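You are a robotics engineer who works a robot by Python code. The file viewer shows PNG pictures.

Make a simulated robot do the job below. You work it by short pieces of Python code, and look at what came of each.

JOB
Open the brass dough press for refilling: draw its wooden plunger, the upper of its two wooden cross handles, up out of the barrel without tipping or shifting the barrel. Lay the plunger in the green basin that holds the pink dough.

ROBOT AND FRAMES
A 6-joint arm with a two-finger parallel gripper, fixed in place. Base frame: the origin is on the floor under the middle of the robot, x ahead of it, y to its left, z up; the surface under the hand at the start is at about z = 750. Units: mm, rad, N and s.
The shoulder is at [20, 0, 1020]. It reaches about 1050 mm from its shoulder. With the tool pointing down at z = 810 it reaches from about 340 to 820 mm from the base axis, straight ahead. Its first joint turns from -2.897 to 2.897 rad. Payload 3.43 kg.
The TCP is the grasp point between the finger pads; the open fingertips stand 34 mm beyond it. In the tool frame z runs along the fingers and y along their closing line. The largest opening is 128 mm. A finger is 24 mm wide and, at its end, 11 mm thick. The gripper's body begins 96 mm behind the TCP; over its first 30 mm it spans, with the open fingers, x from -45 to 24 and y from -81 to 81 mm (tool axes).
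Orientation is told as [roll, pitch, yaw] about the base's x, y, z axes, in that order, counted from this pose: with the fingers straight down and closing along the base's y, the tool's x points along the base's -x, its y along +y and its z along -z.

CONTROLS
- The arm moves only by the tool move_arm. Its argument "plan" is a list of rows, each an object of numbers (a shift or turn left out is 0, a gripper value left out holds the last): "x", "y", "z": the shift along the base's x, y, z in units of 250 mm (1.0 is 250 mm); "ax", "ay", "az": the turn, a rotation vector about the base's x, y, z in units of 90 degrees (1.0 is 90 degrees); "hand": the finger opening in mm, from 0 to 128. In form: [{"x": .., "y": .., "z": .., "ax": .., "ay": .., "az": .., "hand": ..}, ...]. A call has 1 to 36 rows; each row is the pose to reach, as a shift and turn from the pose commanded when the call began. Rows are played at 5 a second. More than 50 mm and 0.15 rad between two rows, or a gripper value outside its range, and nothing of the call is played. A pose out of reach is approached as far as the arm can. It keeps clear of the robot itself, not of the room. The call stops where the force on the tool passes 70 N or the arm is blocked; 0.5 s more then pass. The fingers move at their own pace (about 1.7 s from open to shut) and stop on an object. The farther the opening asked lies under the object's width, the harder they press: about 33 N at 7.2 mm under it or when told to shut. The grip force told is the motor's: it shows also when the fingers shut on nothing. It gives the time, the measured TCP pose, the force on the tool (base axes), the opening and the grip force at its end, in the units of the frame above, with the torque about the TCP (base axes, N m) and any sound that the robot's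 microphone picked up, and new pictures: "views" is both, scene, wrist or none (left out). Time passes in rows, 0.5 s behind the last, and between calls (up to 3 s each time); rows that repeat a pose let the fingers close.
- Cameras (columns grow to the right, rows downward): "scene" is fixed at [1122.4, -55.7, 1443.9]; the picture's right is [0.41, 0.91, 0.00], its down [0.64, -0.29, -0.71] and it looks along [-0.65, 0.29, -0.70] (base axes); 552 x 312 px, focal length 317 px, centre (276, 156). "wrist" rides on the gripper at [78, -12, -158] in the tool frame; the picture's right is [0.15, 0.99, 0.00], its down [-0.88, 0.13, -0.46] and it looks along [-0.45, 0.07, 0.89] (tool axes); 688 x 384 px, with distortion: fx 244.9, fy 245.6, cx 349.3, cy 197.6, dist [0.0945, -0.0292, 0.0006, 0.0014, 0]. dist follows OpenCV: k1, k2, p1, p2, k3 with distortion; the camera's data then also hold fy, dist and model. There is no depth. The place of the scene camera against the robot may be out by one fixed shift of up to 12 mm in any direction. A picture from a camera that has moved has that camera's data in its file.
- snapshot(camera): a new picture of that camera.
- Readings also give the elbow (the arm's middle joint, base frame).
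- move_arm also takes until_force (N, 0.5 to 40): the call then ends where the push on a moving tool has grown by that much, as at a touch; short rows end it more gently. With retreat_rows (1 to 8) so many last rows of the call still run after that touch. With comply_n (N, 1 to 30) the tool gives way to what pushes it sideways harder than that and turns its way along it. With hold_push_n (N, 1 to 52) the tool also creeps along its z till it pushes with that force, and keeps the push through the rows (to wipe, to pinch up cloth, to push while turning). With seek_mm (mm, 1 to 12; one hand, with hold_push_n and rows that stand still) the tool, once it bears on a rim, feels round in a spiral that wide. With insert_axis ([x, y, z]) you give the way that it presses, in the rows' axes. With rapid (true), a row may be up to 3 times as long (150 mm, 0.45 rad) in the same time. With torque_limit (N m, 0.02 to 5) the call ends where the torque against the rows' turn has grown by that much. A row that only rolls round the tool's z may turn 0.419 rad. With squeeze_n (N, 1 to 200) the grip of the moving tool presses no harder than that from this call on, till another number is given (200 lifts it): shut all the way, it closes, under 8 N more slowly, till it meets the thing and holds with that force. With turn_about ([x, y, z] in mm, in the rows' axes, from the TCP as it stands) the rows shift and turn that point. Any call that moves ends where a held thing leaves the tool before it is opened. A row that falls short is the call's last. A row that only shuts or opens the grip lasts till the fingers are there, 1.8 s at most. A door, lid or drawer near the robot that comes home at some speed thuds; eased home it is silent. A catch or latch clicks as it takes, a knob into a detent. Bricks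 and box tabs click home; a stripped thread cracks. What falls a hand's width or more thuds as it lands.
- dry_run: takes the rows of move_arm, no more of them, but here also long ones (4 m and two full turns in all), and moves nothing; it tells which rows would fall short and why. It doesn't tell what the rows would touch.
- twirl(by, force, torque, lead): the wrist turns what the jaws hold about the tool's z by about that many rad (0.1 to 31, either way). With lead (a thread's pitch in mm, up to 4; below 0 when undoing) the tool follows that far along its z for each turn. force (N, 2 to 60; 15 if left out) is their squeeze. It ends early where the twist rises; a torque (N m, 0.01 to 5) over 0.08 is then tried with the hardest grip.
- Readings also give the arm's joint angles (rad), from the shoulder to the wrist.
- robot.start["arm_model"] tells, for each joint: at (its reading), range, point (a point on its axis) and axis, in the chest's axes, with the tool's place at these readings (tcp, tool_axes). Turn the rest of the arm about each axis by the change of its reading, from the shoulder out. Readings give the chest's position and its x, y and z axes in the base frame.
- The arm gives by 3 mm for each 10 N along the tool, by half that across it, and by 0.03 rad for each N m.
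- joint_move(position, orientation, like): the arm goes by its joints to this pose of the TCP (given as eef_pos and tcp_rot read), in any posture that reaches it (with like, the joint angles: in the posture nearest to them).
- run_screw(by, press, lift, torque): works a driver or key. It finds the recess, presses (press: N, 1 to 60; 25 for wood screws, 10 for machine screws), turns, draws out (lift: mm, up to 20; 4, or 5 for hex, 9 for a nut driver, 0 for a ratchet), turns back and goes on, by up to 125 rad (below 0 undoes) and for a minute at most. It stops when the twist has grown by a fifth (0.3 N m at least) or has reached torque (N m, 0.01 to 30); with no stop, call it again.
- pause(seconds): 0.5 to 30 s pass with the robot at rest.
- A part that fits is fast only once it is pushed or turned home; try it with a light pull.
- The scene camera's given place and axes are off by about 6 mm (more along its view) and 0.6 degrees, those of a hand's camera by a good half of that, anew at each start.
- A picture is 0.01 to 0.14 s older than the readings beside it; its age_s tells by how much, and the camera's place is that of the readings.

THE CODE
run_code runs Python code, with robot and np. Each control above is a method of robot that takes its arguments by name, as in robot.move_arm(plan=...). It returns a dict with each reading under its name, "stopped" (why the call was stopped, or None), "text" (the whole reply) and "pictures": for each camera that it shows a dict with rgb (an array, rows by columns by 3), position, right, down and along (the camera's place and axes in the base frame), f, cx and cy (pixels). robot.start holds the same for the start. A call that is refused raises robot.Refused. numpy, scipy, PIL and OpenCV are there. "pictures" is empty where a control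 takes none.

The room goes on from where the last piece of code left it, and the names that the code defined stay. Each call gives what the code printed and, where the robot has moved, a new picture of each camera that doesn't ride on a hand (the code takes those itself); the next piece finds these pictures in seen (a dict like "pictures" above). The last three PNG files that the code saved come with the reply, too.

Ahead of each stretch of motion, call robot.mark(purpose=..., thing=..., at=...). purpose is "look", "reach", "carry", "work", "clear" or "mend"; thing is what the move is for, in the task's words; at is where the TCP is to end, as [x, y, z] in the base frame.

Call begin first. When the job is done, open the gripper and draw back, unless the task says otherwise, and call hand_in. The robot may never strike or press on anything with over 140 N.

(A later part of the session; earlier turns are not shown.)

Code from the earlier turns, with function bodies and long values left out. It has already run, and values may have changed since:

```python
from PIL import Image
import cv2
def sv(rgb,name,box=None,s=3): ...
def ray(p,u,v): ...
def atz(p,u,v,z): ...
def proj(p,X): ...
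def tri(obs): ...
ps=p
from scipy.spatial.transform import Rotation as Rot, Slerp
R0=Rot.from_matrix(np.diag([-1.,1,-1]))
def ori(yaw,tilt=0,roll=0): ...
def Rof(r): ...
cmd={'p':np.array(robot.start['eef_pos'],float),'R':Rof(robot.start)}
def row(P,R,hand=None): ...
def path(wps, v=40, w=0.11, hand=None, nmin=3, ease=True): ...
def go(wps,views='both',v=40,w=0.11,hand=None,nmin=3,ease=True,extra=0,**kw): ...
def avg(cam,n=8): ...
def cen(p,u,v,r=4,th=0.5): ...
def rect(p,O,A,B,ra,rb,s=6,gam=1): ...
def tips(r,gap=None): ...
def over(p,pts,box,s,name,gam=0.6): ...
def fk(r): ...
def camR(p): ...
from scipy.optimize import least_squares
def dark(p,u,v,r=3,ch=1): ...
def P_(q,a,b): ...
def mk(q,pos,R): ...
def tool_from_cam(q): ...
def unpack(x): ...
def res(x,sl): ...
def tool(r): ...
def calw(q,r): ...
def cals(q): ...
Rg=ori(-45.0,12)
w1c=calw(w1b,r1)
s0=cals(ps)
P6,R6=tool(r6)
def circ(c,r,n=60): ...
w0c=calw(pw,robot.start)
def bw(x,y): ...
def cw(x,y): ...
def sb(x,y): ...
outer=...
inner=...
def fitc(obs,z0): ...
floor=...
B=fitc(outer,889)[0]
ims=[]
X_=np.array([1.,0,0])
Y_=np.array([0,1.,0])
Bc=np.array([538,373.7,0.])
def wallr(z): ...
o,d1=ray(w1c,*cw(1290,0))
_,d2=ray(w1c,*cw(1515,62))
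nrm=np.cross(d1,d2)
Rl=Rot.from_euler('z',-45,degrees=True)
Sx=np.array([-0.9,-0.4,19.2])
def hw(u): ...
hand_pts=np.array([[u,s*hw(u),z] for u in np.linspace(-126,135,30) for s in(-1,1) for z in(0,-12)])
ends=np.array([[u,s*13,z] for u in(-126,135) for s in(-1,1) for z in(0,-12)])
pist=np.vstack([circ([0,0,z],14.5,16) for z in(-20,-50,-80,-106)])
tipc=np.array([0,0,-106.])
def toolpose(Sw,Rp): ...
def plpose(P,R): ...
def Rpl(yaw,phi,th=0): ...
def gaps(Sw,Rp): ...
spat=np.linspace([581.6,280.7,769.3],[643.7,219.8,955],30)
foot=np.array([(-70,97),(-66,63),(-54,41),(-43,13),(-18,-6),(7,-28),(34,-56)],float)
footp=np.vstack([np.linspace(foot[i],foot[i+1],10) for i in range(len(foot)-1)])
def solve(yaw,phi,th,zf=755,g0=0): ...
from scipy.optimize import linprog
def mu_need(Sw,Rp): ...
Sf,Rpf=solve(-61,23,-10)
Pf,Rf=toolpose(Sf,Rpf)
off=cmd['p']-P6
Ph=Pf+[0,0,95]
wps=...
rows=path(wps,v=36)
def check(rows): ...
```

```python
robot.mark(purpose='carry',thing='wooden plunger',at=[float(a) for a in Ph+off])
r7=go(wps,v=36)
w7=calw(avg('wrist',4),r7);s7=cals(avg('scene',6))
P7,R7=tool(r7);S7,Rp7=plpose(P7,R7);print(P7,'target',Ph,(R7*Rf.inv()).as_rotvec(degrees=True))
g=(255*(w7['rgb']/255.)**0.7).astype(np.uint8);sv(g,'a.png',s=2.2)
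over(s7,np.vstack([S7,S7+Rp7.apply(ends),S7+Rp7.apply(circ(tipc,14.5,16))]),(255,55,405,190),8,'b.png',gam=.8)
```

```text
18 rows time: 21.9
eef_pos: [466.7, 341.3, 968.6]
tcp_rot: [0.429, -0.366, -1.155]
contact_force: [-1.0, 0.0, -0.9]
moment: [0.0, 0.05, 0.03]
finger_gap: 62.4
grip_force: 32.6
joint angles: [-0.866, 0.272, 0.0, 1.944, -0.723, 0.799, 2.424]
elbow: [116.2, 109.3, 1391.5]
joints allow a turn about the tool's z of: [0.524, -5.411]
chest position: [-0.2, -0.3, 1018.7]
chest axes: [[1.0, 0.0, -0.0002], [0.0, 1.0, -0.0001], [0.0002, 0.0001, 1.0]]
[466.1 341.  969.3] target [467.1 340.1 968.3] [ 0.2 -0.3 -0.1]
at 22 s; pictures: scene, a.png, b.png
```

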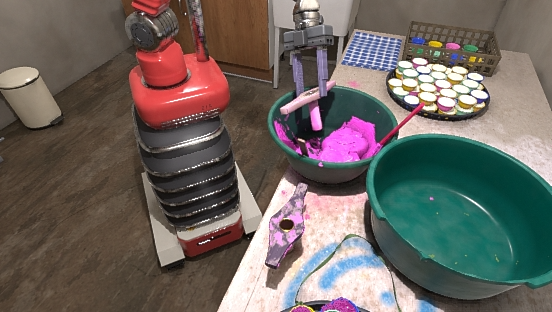

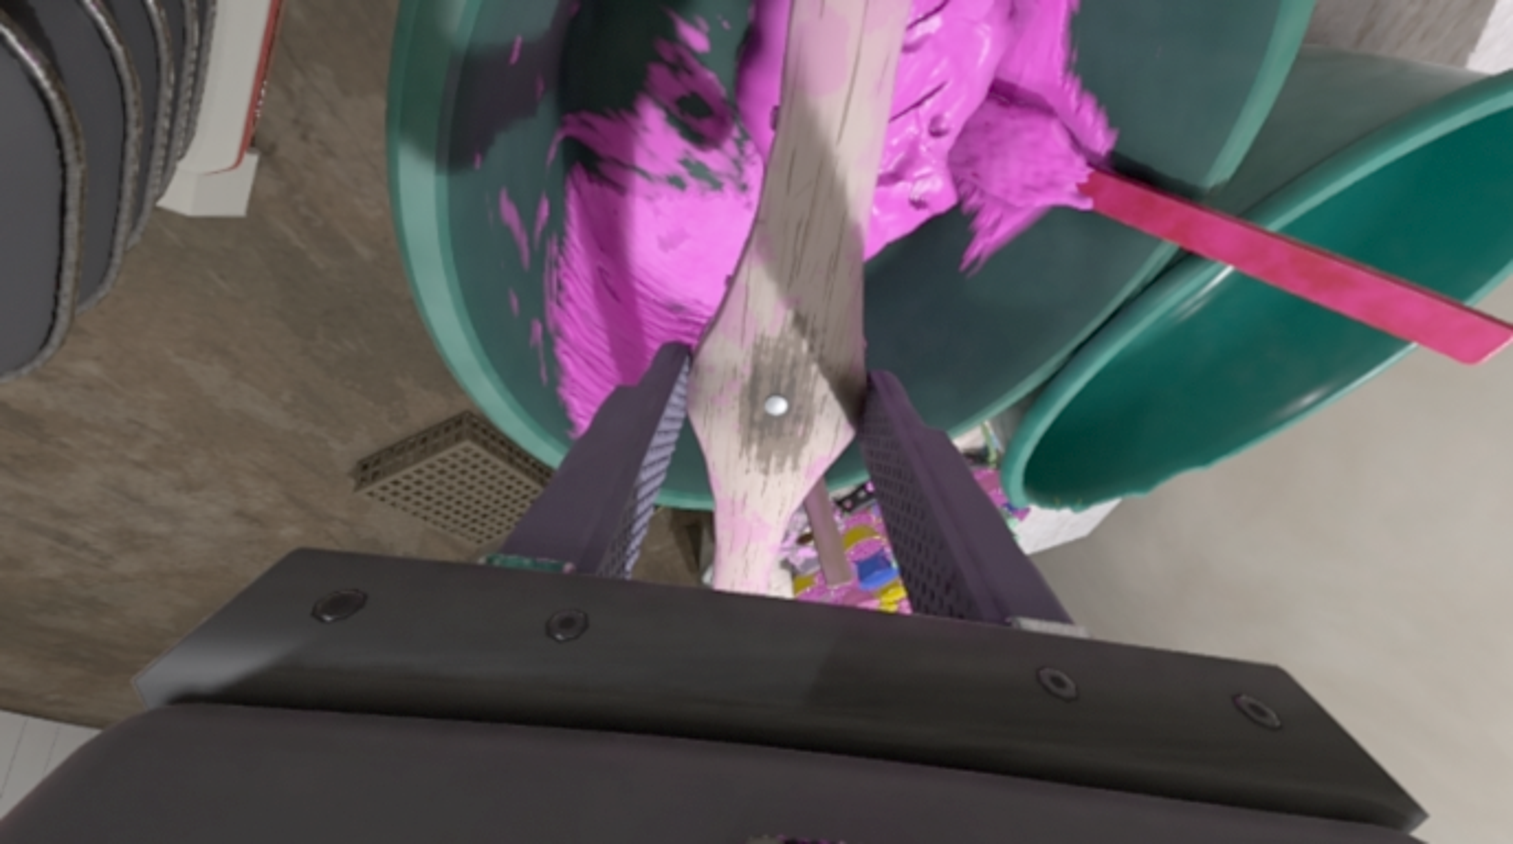

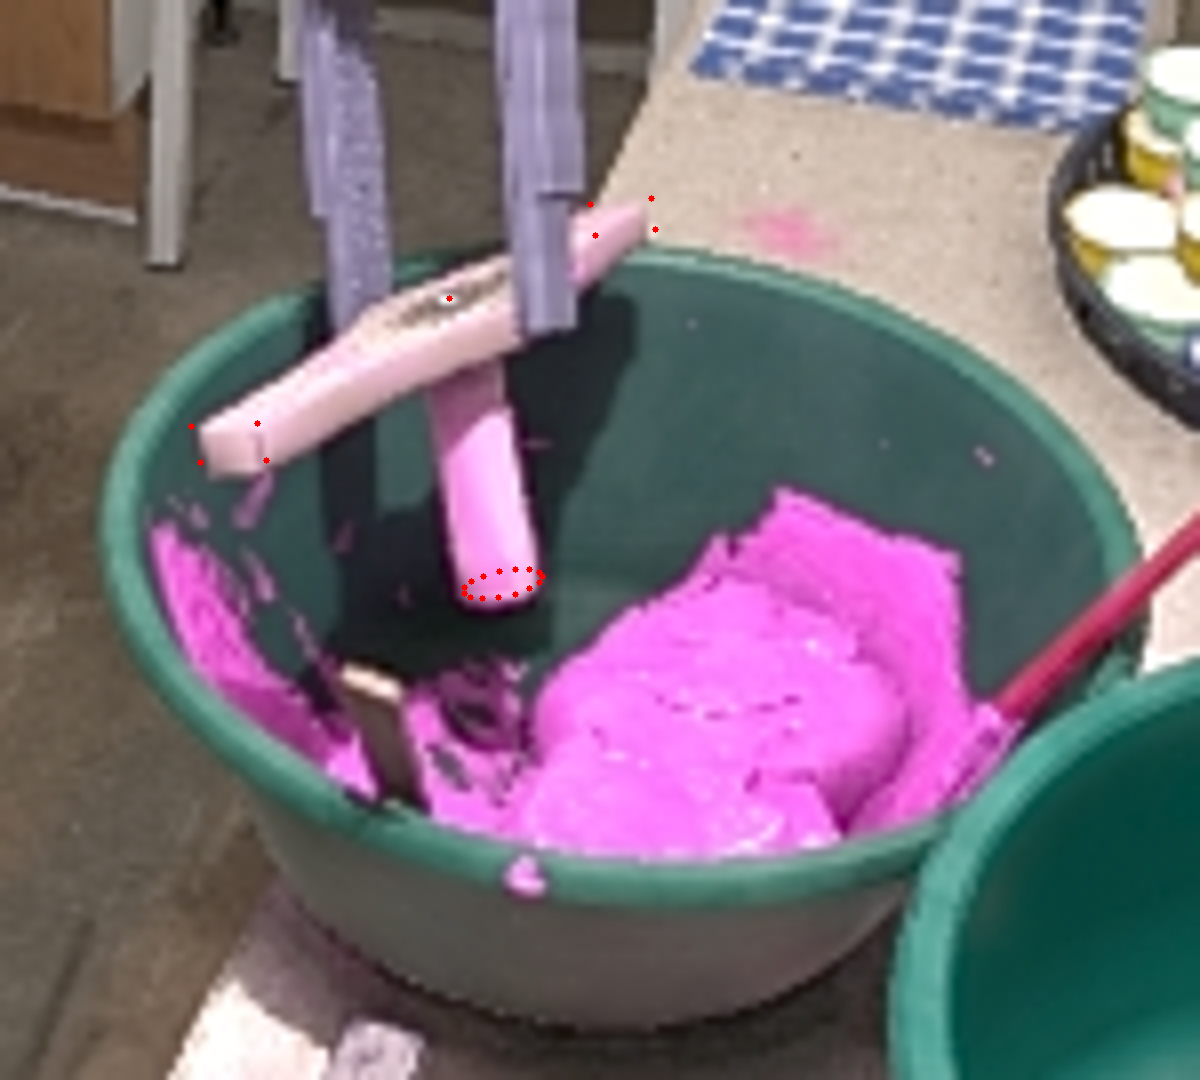

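```python
def unwrap(q,dr=0,s=4):
    th,z=np.meshgrid(np.radians(np.arange(300,120,-1/2.0)),np.arange(890,755,-1/1.6))
    r_=wallr(z)+dr;X=np.stack([Bc[0]+r_*np.cos(th),Bc[1]+r_*np.sin(th),z],-1).reshape(-1,3)
    uv=proj(q,X).reshape(*th.shape,2).astype(np.float32)
    im=cv2.remap(q['rgb'],uv[...,0],uv[...,1],cv2.INTER_CUBIC);im=(255*(im/255.)**.7).astype(np.uint8)
    im=cv2.resize(im,None,fx=3,fy=2.2,interpolation=cv2.INTER_CUBIC)
    for k in range(0,im.shape[1],120): cv2.line(im,(k,0),(k,2000),(255,255,0),1)
    for k in range(0,135,20): cv2.line(im,(0,int(k*3.52)),(2000,int(k*3.52)),(255,255,0),1)
    return im
Image.fromarray(np.vstack([unwrap(s0),unwrap(w7)])).save('a.png')
r_=[]
for q in (s0,w0c,w7):
    im=rect(q,np.array([Bc[0],Bc[1],755]),X_,-Y_,(-100,60),(-70,110),s=3.5,gam=0.9)
    for k in range(-100,101,20):
        cv2.line(im,(int((k+100)*3.5),0),(int((k+100)*3.5),700),(255,255,0),1);cv2.line(im,(0,int((k+70)*3.5)),(700,int((k+70)*3.5)),(255,255,0),1)
    t=Sf+Rpf.apply(tipc)-Bc;cv2.circle(im,(int((t[0]+100)*3.5),int((-t[1]+70)*3.5)),50,(0,255,255),2)
    r_.append(im)
Image.fromarray(np.hstack(r_)).save('b.png')
def aw(x,y): return (x/2.2-.5,y/2.2-.5)
in7=[(w7,aw(*a)) for a in [(465,30),(447,110),(447,200),(470,300),(520,390),(1272,50),(1228,150),(1110,300),(1000,395)]]
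print(fitc(inner+in7,889))
```

```text
(array([538.3, 374.4, 888.6, 168.5]), array([ 2.5,  1.8,  0.4,  0.9,  1.3,  2.5,  1.9, -2.8, -3.3, -2.2,  0.1,  1.7,  2.2,  0. , -2.3, -2. , -1.4, -0.5, -0.9, -1.3, -0.6,  1.8,  1. ,
       -0.7,  2.3,  0.2,  0.2, -1.2, -3.5, -5.9,  4.6,  6.2, -0. , -3. ]))
at 22 s; pictures: a.png, b.png
```

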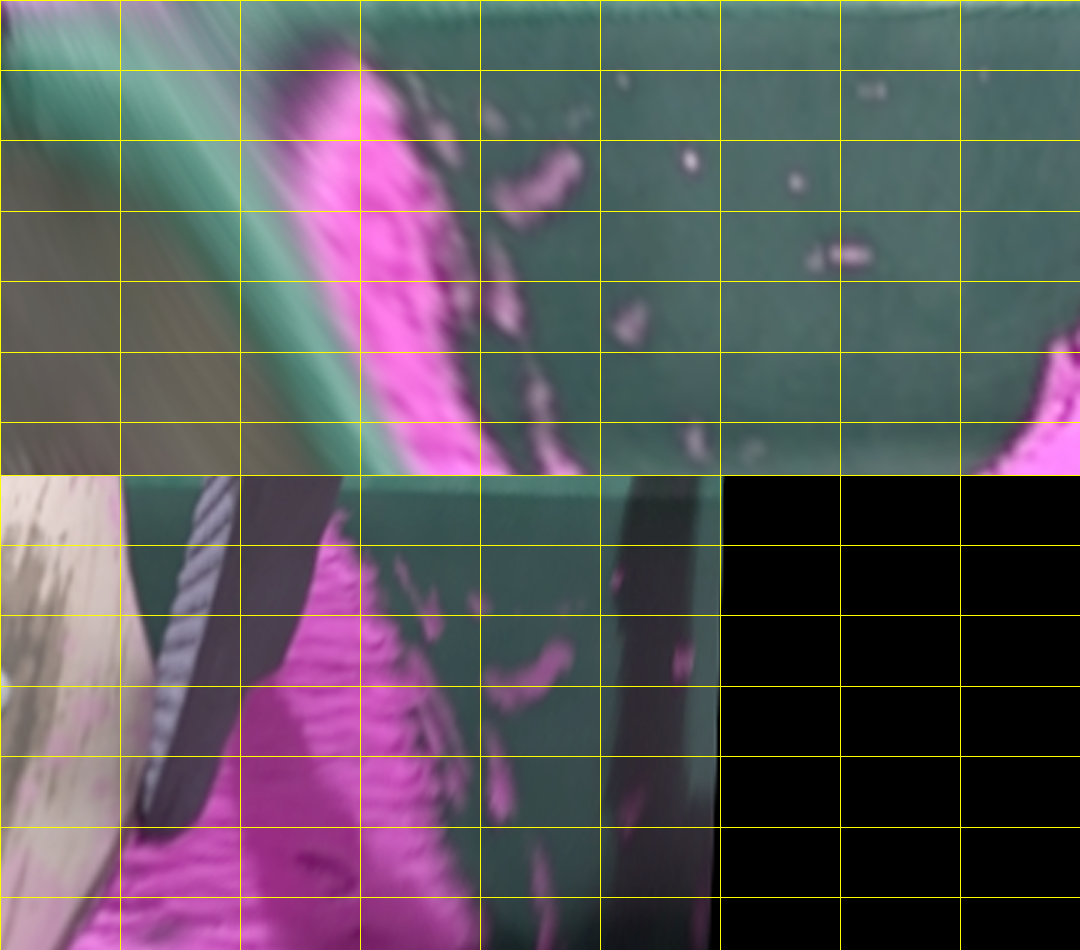

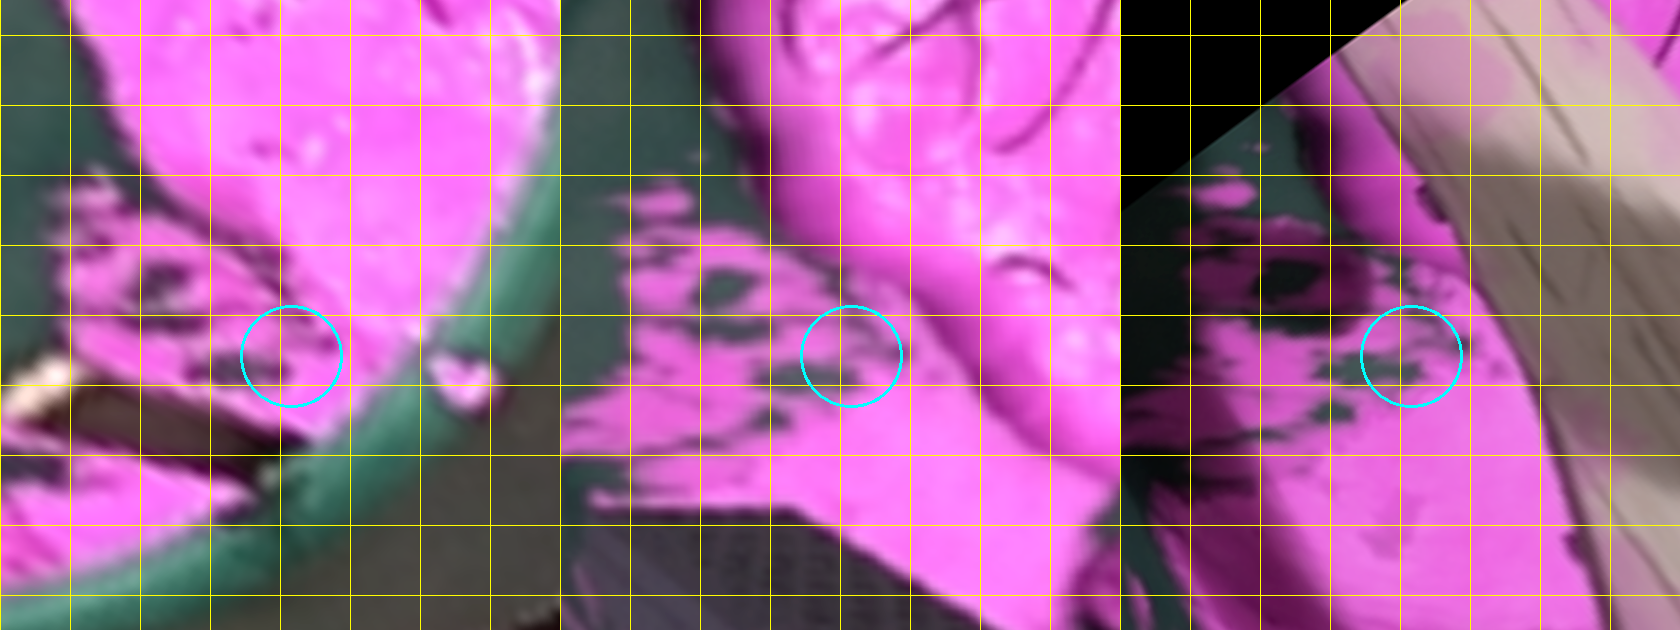

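```python
Bc=np.array([539,372.7,0.])
def wallr(z): return 121+(z-765)*0.374
ends=np.array([[u,s*12,z] for u in(-126,135) for s in(-1,1) for z in(0,-14.5)])
pist=np.vstack([circ([0,0,z],14.5,16) for z in(-20,-50,-80,-107.5)]);tipc=np.array([0,0,-107.5])
Sf,Rpf=solve(-61,23,-10,zf=756)
tipw_=Sf+Rpf.apply(tipc);print('tip',tipw_-[538,373.7,0],np.linalg.norm(footp-(tipw_-[538,373.7,0])[:2],axis=1).min()-14)
Rp_a=Rpl(-61,19.5,-10);Sa=tipw_-Rp_a.apply(tipc);Sa[2]=756-Rp_a.apply(pist)[:,2].min()
print('gaps at touch',gaps(Sa,Rp_a))
Pa,Ra=toolpose(Sa,Rp_a)
off=cmd['p']-P7;dR=cmd['R']*R7.inv();print(off)
Ra_c=dR*Ra
robot.mark(purpose='carry',thing='wooden plunger',at=[float(a) for a in Pa+off])
r8=go([(Pa+off+[0,0,11],Ra_c)],v=16,views='none')
if r8['stopped'] is None and np.linalg.norm(r8['contact_force'])<4:
    r9=go([(cmd['p']-[0,0,18],Ra_c)],v=1.5,ease=False,until_force=2.5,views='none')
else: r9=r8
w9=calw(avg('wrist',3),r9);s9=cals(avg('scene',5))
P9,R9=tool(r9);S9,Rp9=plpose(P9,R9);print('low',(S9+Rp9.apply(pist))[:,2].min(),'gaps',gaps(S9,Rp9))
g=(255*(w9['rgb']/255.)**0.7).astype(np.uint8);sv(g,'a.png',s=2.2)
over(s9,np.vstack([S9,S9+Rp9.apply(ends),S9+Rp9.apply(circ(tipc,14.5,16))]),(255,55,405,190),8,'b.png',gam=.8)
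```

```text
tip [-15.4 -32.5 762.1] 4.242231674378516
gaps at touch (np.float64(3.1718970038735392), np.float64(3.551410507914113))
[ 3.3  0.9 -2.6]
7 rows time: 23.8
eef_pos: [476.5, 343.9, 887.2]
tcp_rot: [0.353, -0.375, -1.129]
contact_force: [-0.4, -0.2, -1.9]
moment: [0.02, 0.06, -0.01]
finger_gap: 62.4
grip_force: 32.0
joint angles: [-0.848, 0.429, 0.0, 1.934, -0.756, 0.726, 2.475]
elbow: [155.9, 148.4, 1366.5]
joints allow a turn about the tool's z of: [0.524, -5.411]
chest position: [-0.1, -0.3, 1018.7]
chest axes: [[1.0, 0.0, -0.0004], [0.0, 1.0, -0.0001], [0.0004, 0.0001, 1.0]]
12 rows time: 26.4
eef_pos: [475.2, 343.7, 876.6]
tcp_rot: [0.356, -0.379, -1.132]
contact_force: [-0.6, -0.1, 1.4]
moment: [-0.07, -0.07, -0.01]
finger_gap: 62.4
grip_force: 31.5
joint angles: [-0.85, 0.45, 0.0, 1.936, -0.778, 0.71, 2.503]
elbow: [158.2, 156.9, 1359.8]
joints allow a turn about the tool's z of: [0.524, -5.411]
chest position: [-0.2, -0.3, 1018.7]
chest axes: [[1.0, 0.0, -0.0002], [0.0, 1.0, 0.0], [0.0002, 0.0, 1.0]]
stopped in row 10: the force on the tool changed by as much as was asked; the commanded pose now lies on the row's line, as far along as the tool got
low 755.2395163350516 gaps (np.float64(3.0840693483949053), np.float64(5.049862335740869))
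at 26 s; pictures: scene, a.png, b.png
```

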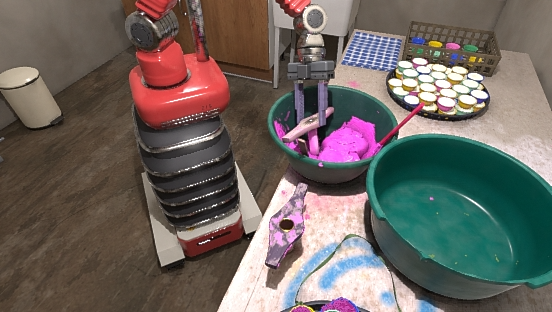

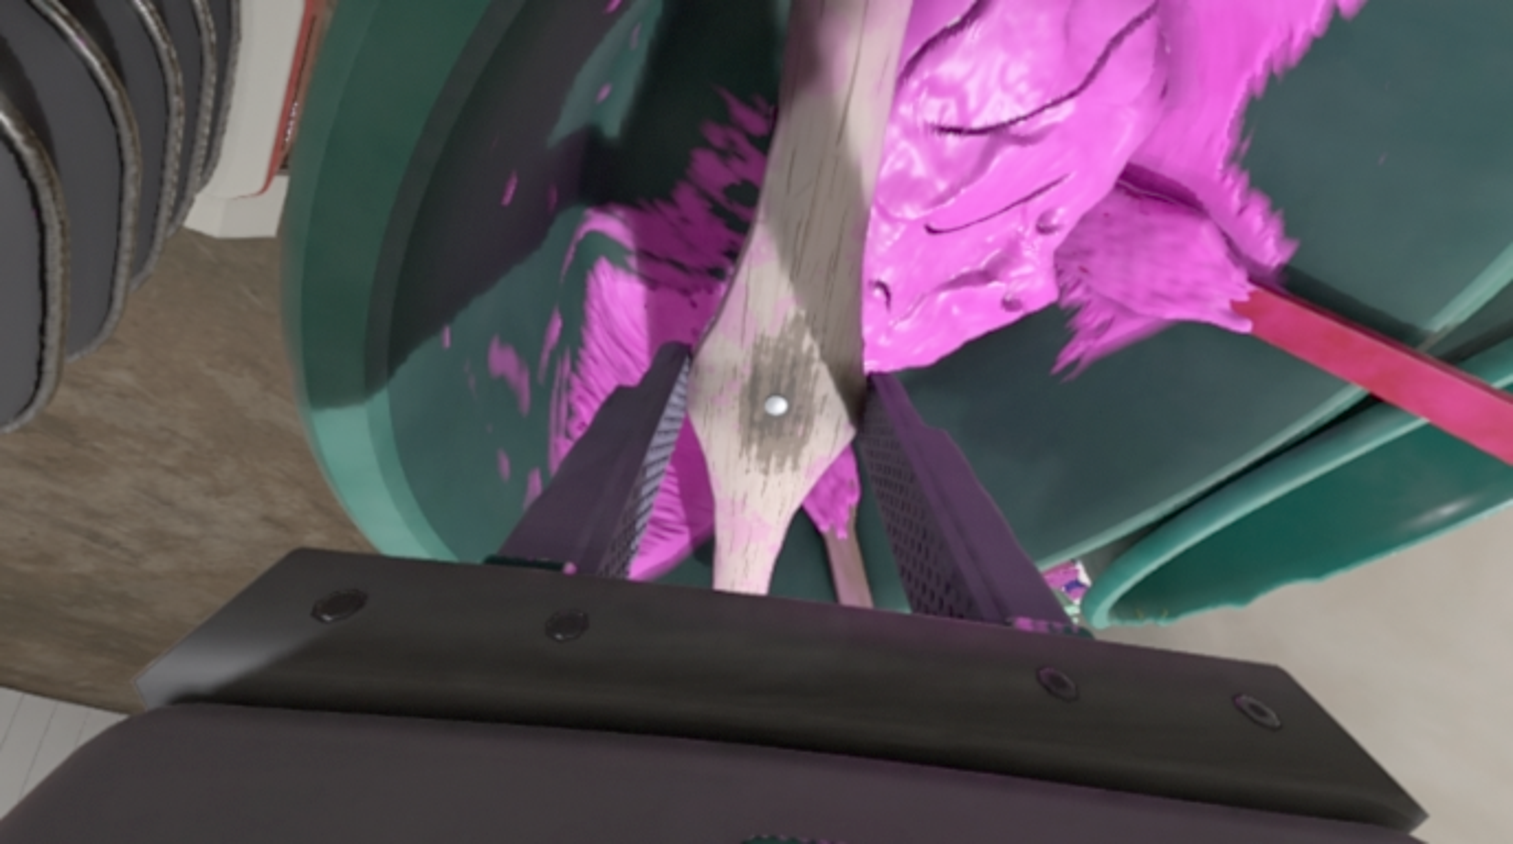

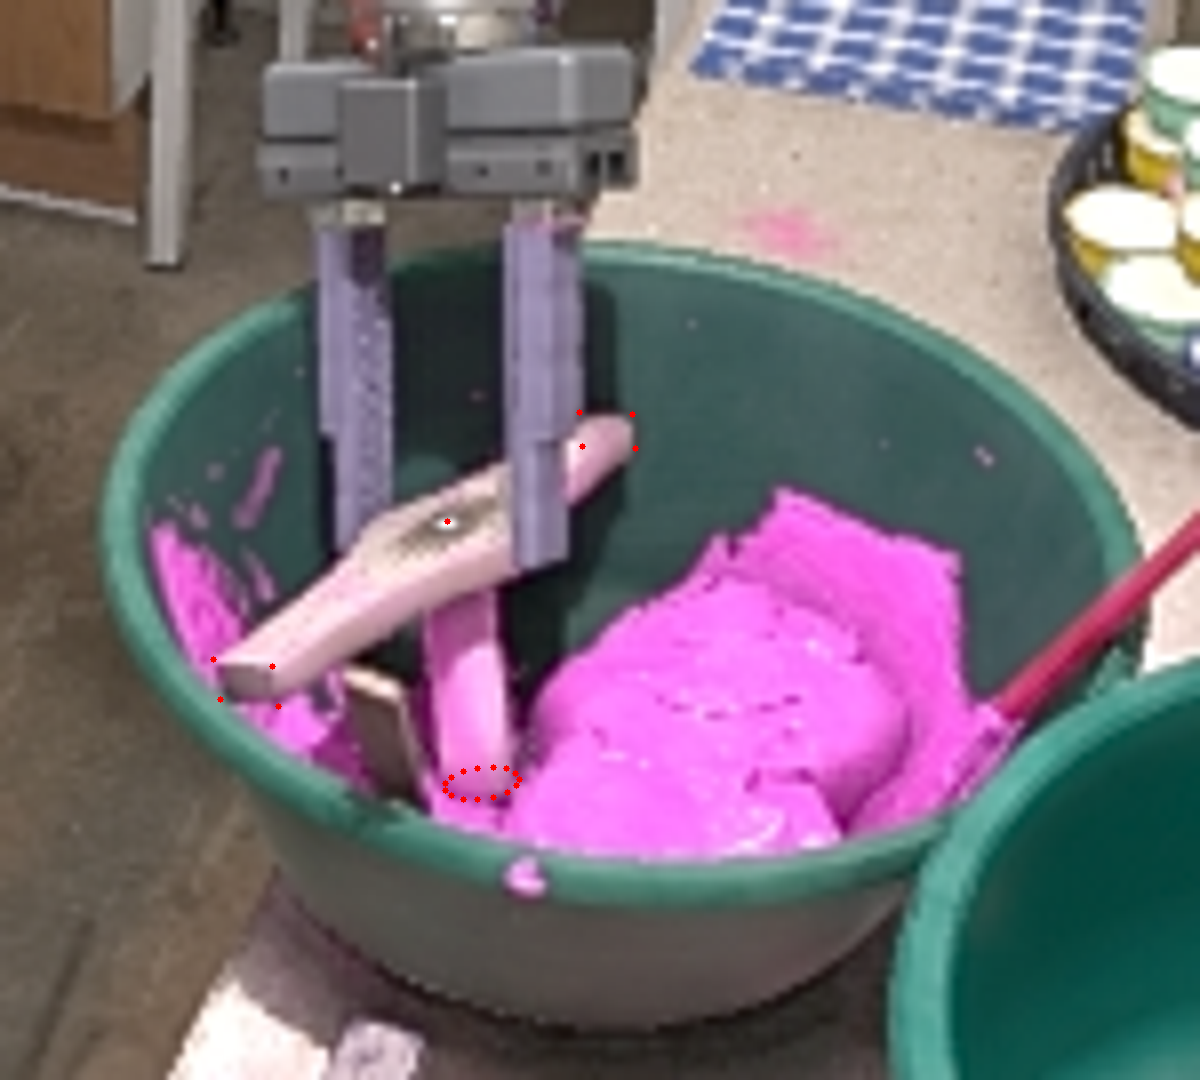

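```python
Pp=S9+Rp9.apply(pist);piv=Pp[Pp[:,2].argmin()]
axu=Rot.from_euler('z',-61,degrees=True).apply([1,0,0])
for a in (2,4,6,8):
    Q=Rot.from_rotvec(axu*np.radians(a));print(a,gaps(piv+Q.apply(S9-piv),Q*Rp9))
rows=[]
for a in np.arange(0.8,8.1,0.8):
    v_=axu*a/90;rows.append(dict(ax=float(v_[0]),ay=float(v_[1]),az=float(v_[2])))
Q=Rot.from_rotvec(axu*np.radians(5))
robot.mark(purpose='carry',thing='wooden plunger',at=[float(a) for a in piv+Q.apply(P9-piv)])
r10=robot.move_arm(plan=rows,turn_about=[float(a) for a in piv-P9],until_force=2.5,views='none');print(r10['text'])
w10=calw(avg('wrist',3),r10);s10=cals(avg('scene',5))
P10,R10=tool(r10);S10,Rp10=plpose(P10,R10);print('low',(S10+Rp10.apply(pist))[:,2].min(),'gaps',gaps(S10,Rp10),Rp10.as_euler('xyz',degrees=True))
over(s10,np.vstack([S10,S10+Rp10.apply(ends),S10+Rp10.apply(circ(tipc,14.5,16))]),(255,55,405,190),8,'b.png',gam=.8)
```

```text
2 (np.float64(1.4908761843960576), np.float64(2.8521788265817065))
4 (np.float64(-0.4237621298208012), np.float64(0.5473964349736775))
6 (np.float64(-2.458253807290504), np.float64(-1.8566702807626996))
8 (np.float64(-4.526732163453971), np.float64(-4.352056340410854))
time: 27.4
eef_pos: [474.8, 344.6, 876.5]
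tcp_rot: [0.369, -0.378, -1.135]
contact_force: [0.3, 0.6, -0.6]
moment: [0.03, 0.05, -0.01]
finger_gap: 62.4
grip_force: 32.5
joint angles: [-0.853, 0.447, 0.0, 1.946, -0.796, 0.702, 2.529]
elbow: [155.3, 157.3, 1364.0]
joints allow a turn about the tool's z of: [0.349, -5.411]
chest position: [-0.1, -0.3, 1018.7]
chest axes: [[1.0, 0.0, -0.0003], [0.0, 1.0, -0.0001], [0.0003, 0.0001, 1.0]]
stopped in row 2: the force on the tool changed by as much as was asked; the commanded pose now lies on the row's line, as far along as the tool got
low 754.8596370865043 gaps (np.float64(2.516643740997324), np.float64(4.469035724264273)) [ 19.9 -10.4 -60.8]
at 27 s; pictures: scene, b.png
```

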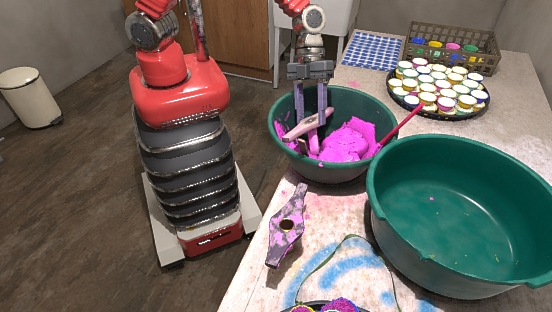

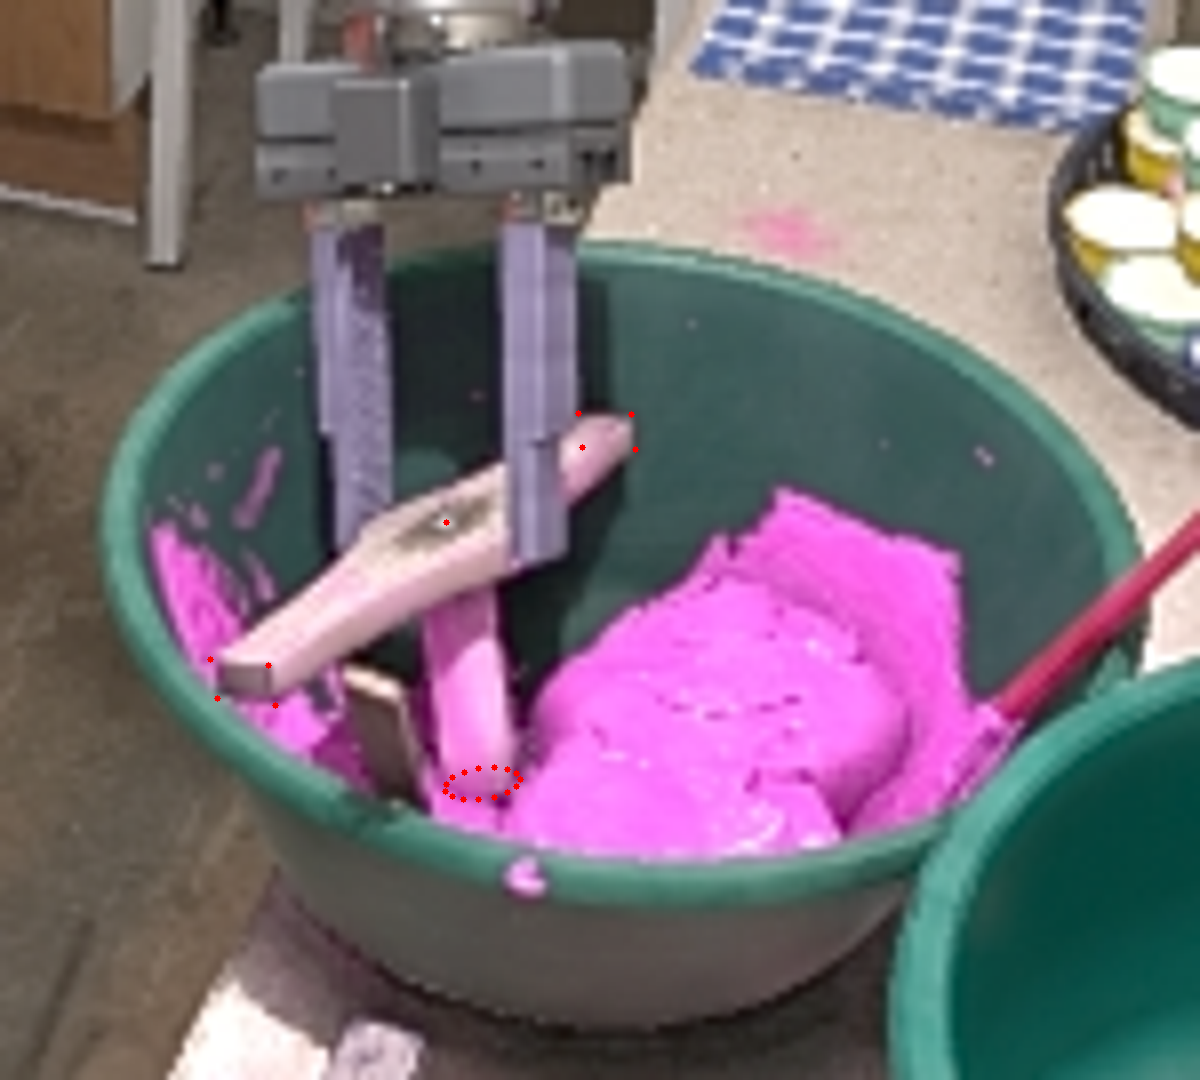

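```python
robot.mark(purpose='clear',thing='wooden plunger',at=[float(a) for a in r10['eef_pos']])
r11=robot.move_arm(plan=[dict(hand=h) for h in (62,66,70,74,79,85,92)],views='none');print(r11['text'])
w11=calw(avg('wrist',3),r11);s11=cals(avg('scene',5))
g=(255*(w11['rgb']/255.)**0.7).astype(np.uint8);sv(g,'a.png',s=2.2)
over(s11,np.vstack([S10,S10+Rp10.apply(ends),S10+Rp10.apply(circ(tipc,14.5,16))]),(255,55,405,190),8,'b.png',gam=.8)
```

```text
time: 29.1
eef_pos: [475.8, 343.2, 875.7]
tcp_rot: [0.371, -0.374, -1.143]
contact_force: [-0.4, -0.1, 0.3]
mean force: [-0.23, 0.27, -0.51]
moment: [0.01, 0.01, 0.01]
finger_gap: 92.5
grip_force: 0.0
joint angles: [-0.852, 0.447, 0.0, 1.948, -0.798, 0.698, 2.536]
elbow: [156.9, 156.3, 1359.3]
joints allow a turn about the tool's z of: [0.349, -5.411]
chest position: [-0.1, -0.3, 1018.7]
chest axes: [[1.0, 0.0, -0.0003], [0.0, 1.0, -0.0001], [0.0003, 0.0001, 1.0]]
at 29 s; pictures: scene, a.png, b.png
```

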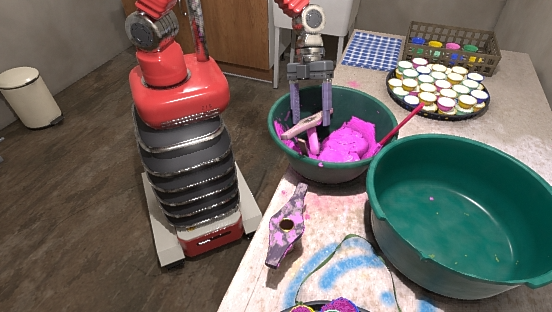

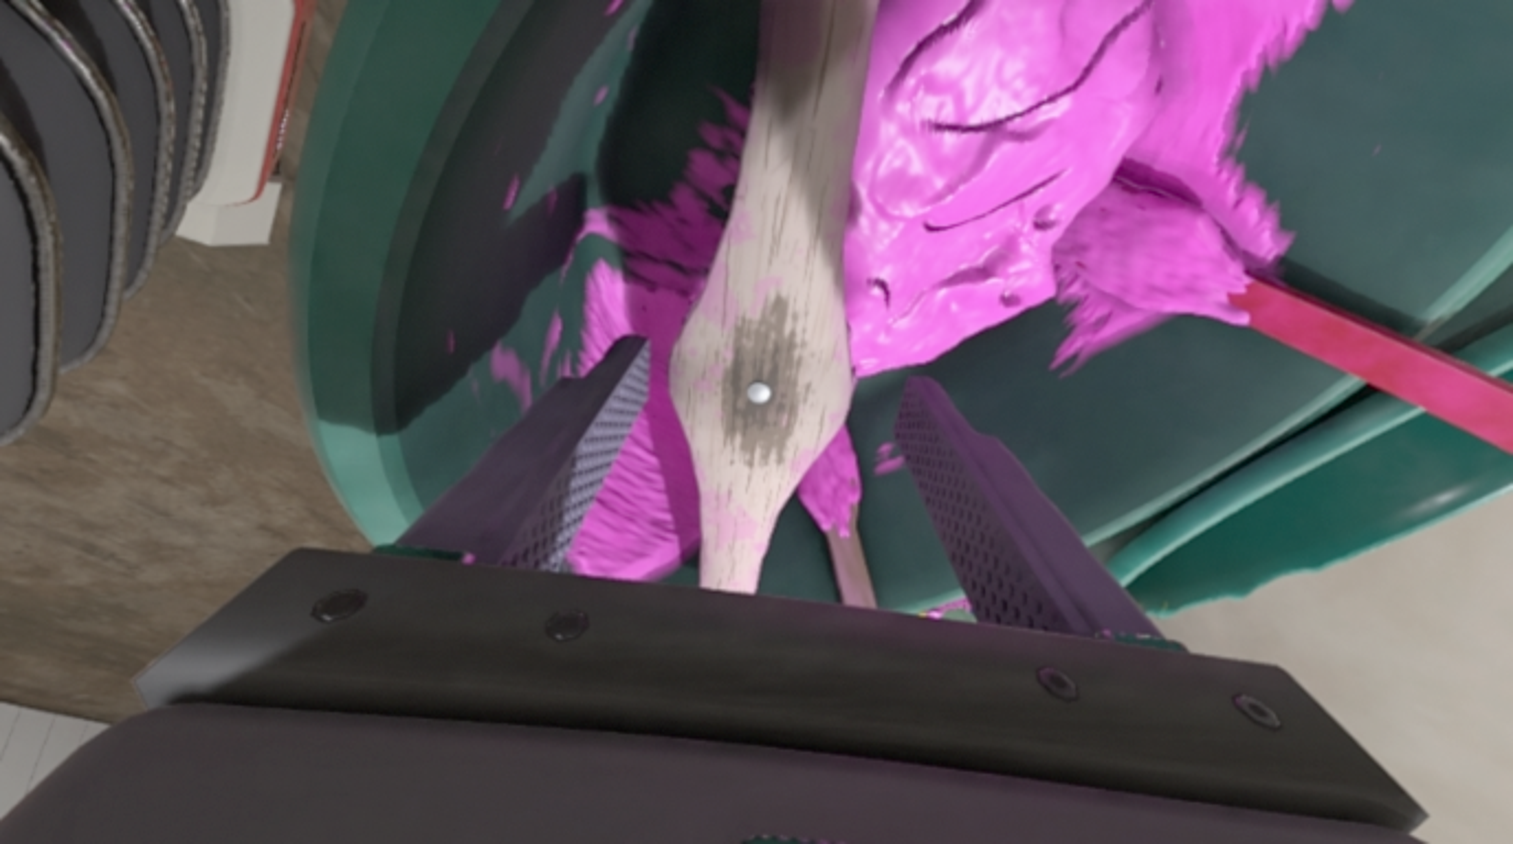

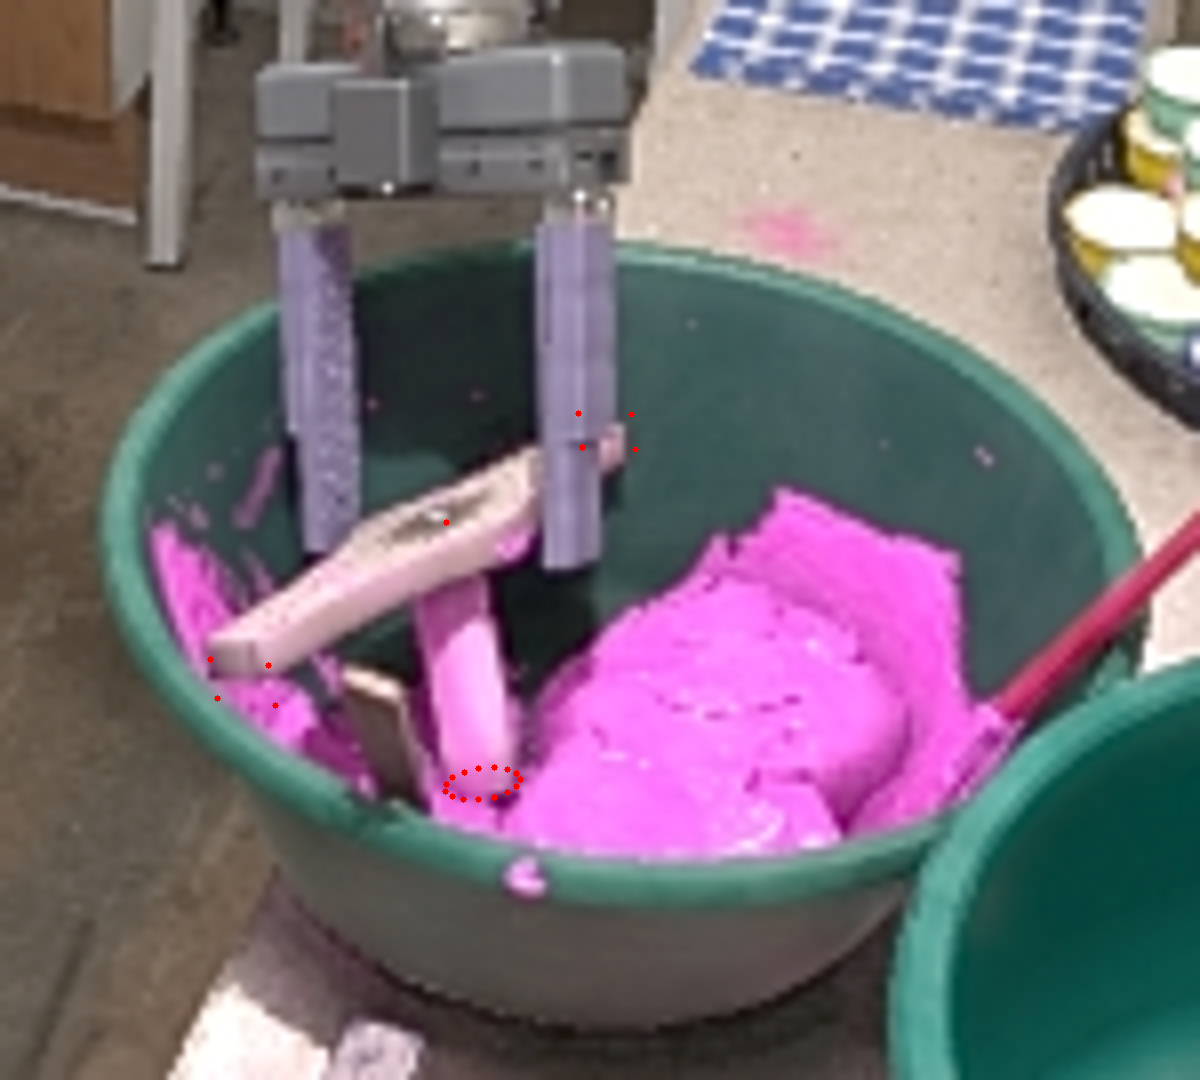

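```python
cmd['p']=np.array(r11['eef_pos'],float);cmd['R']=Rof(r11)
zt=cmd['R'].apply([0,0,1]);print(zt)
A_=cmd['p']-zt*45;T=cmd['p']-zt*90+[0,0,95]
robot.mark(purpose='clear',thing='wooden plunger',at=[float(a) for a in T])
r12=go([(A_,cmd['R']),(T,cmd['R'])],v=28,hand=(92,128),views='none')
w12=calw(avg('wrist',3),r12);s12=cals(avg('scene',6))
g=(255*(w12['rgb']/255.)**0.7).astype(np.uint8);sv(g,'a.png',s=2.2)
im=np.hstack([np.array(Image.fromarray(q['rgb']).crop((245,70,435,300)).resize((855,1035),Image.BICUBIC)) for q in (ps,s12)])
Image.fromarray(im).save('b.png')
d=np.abs(s12['rgb'].astype(int)-ps['rgb'].astype(int)).max(2);sv(np.clip(d*3,0,255).astype(np.uint8),'c.png',s=2.5)
```

```text
[ 0.5 -0.2 -0.9]
9 rows time: 31.3
eef_pos: [431.9, 357.8, 1050.5]
tcp_rot: [0.369, -0.367, -1.138]
contact_force: [0.3, -0.2, 0.2]
moment: [0.0, -0.01, 0.01]
finger_gap: 127.9
grip_force: 0.1
joint angles: [-0.932, 0.183, 0.0, 1.829, -0.578, 1.031, 2.279]
elbow: [89.5, 91.1, 1402.3]
joints allow a turn about the tool's z of: [0.698, -5.236]
chest position: [-0.2, -0.3, 1018.7]
chest axes: [[1.0, 0.0, -0.0002], [0.0, 1.0, -0.0001], [0.0002, 0.0001, 1.0]]
at 31 s; pictures: scene, a.png, b.png, c.png
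```

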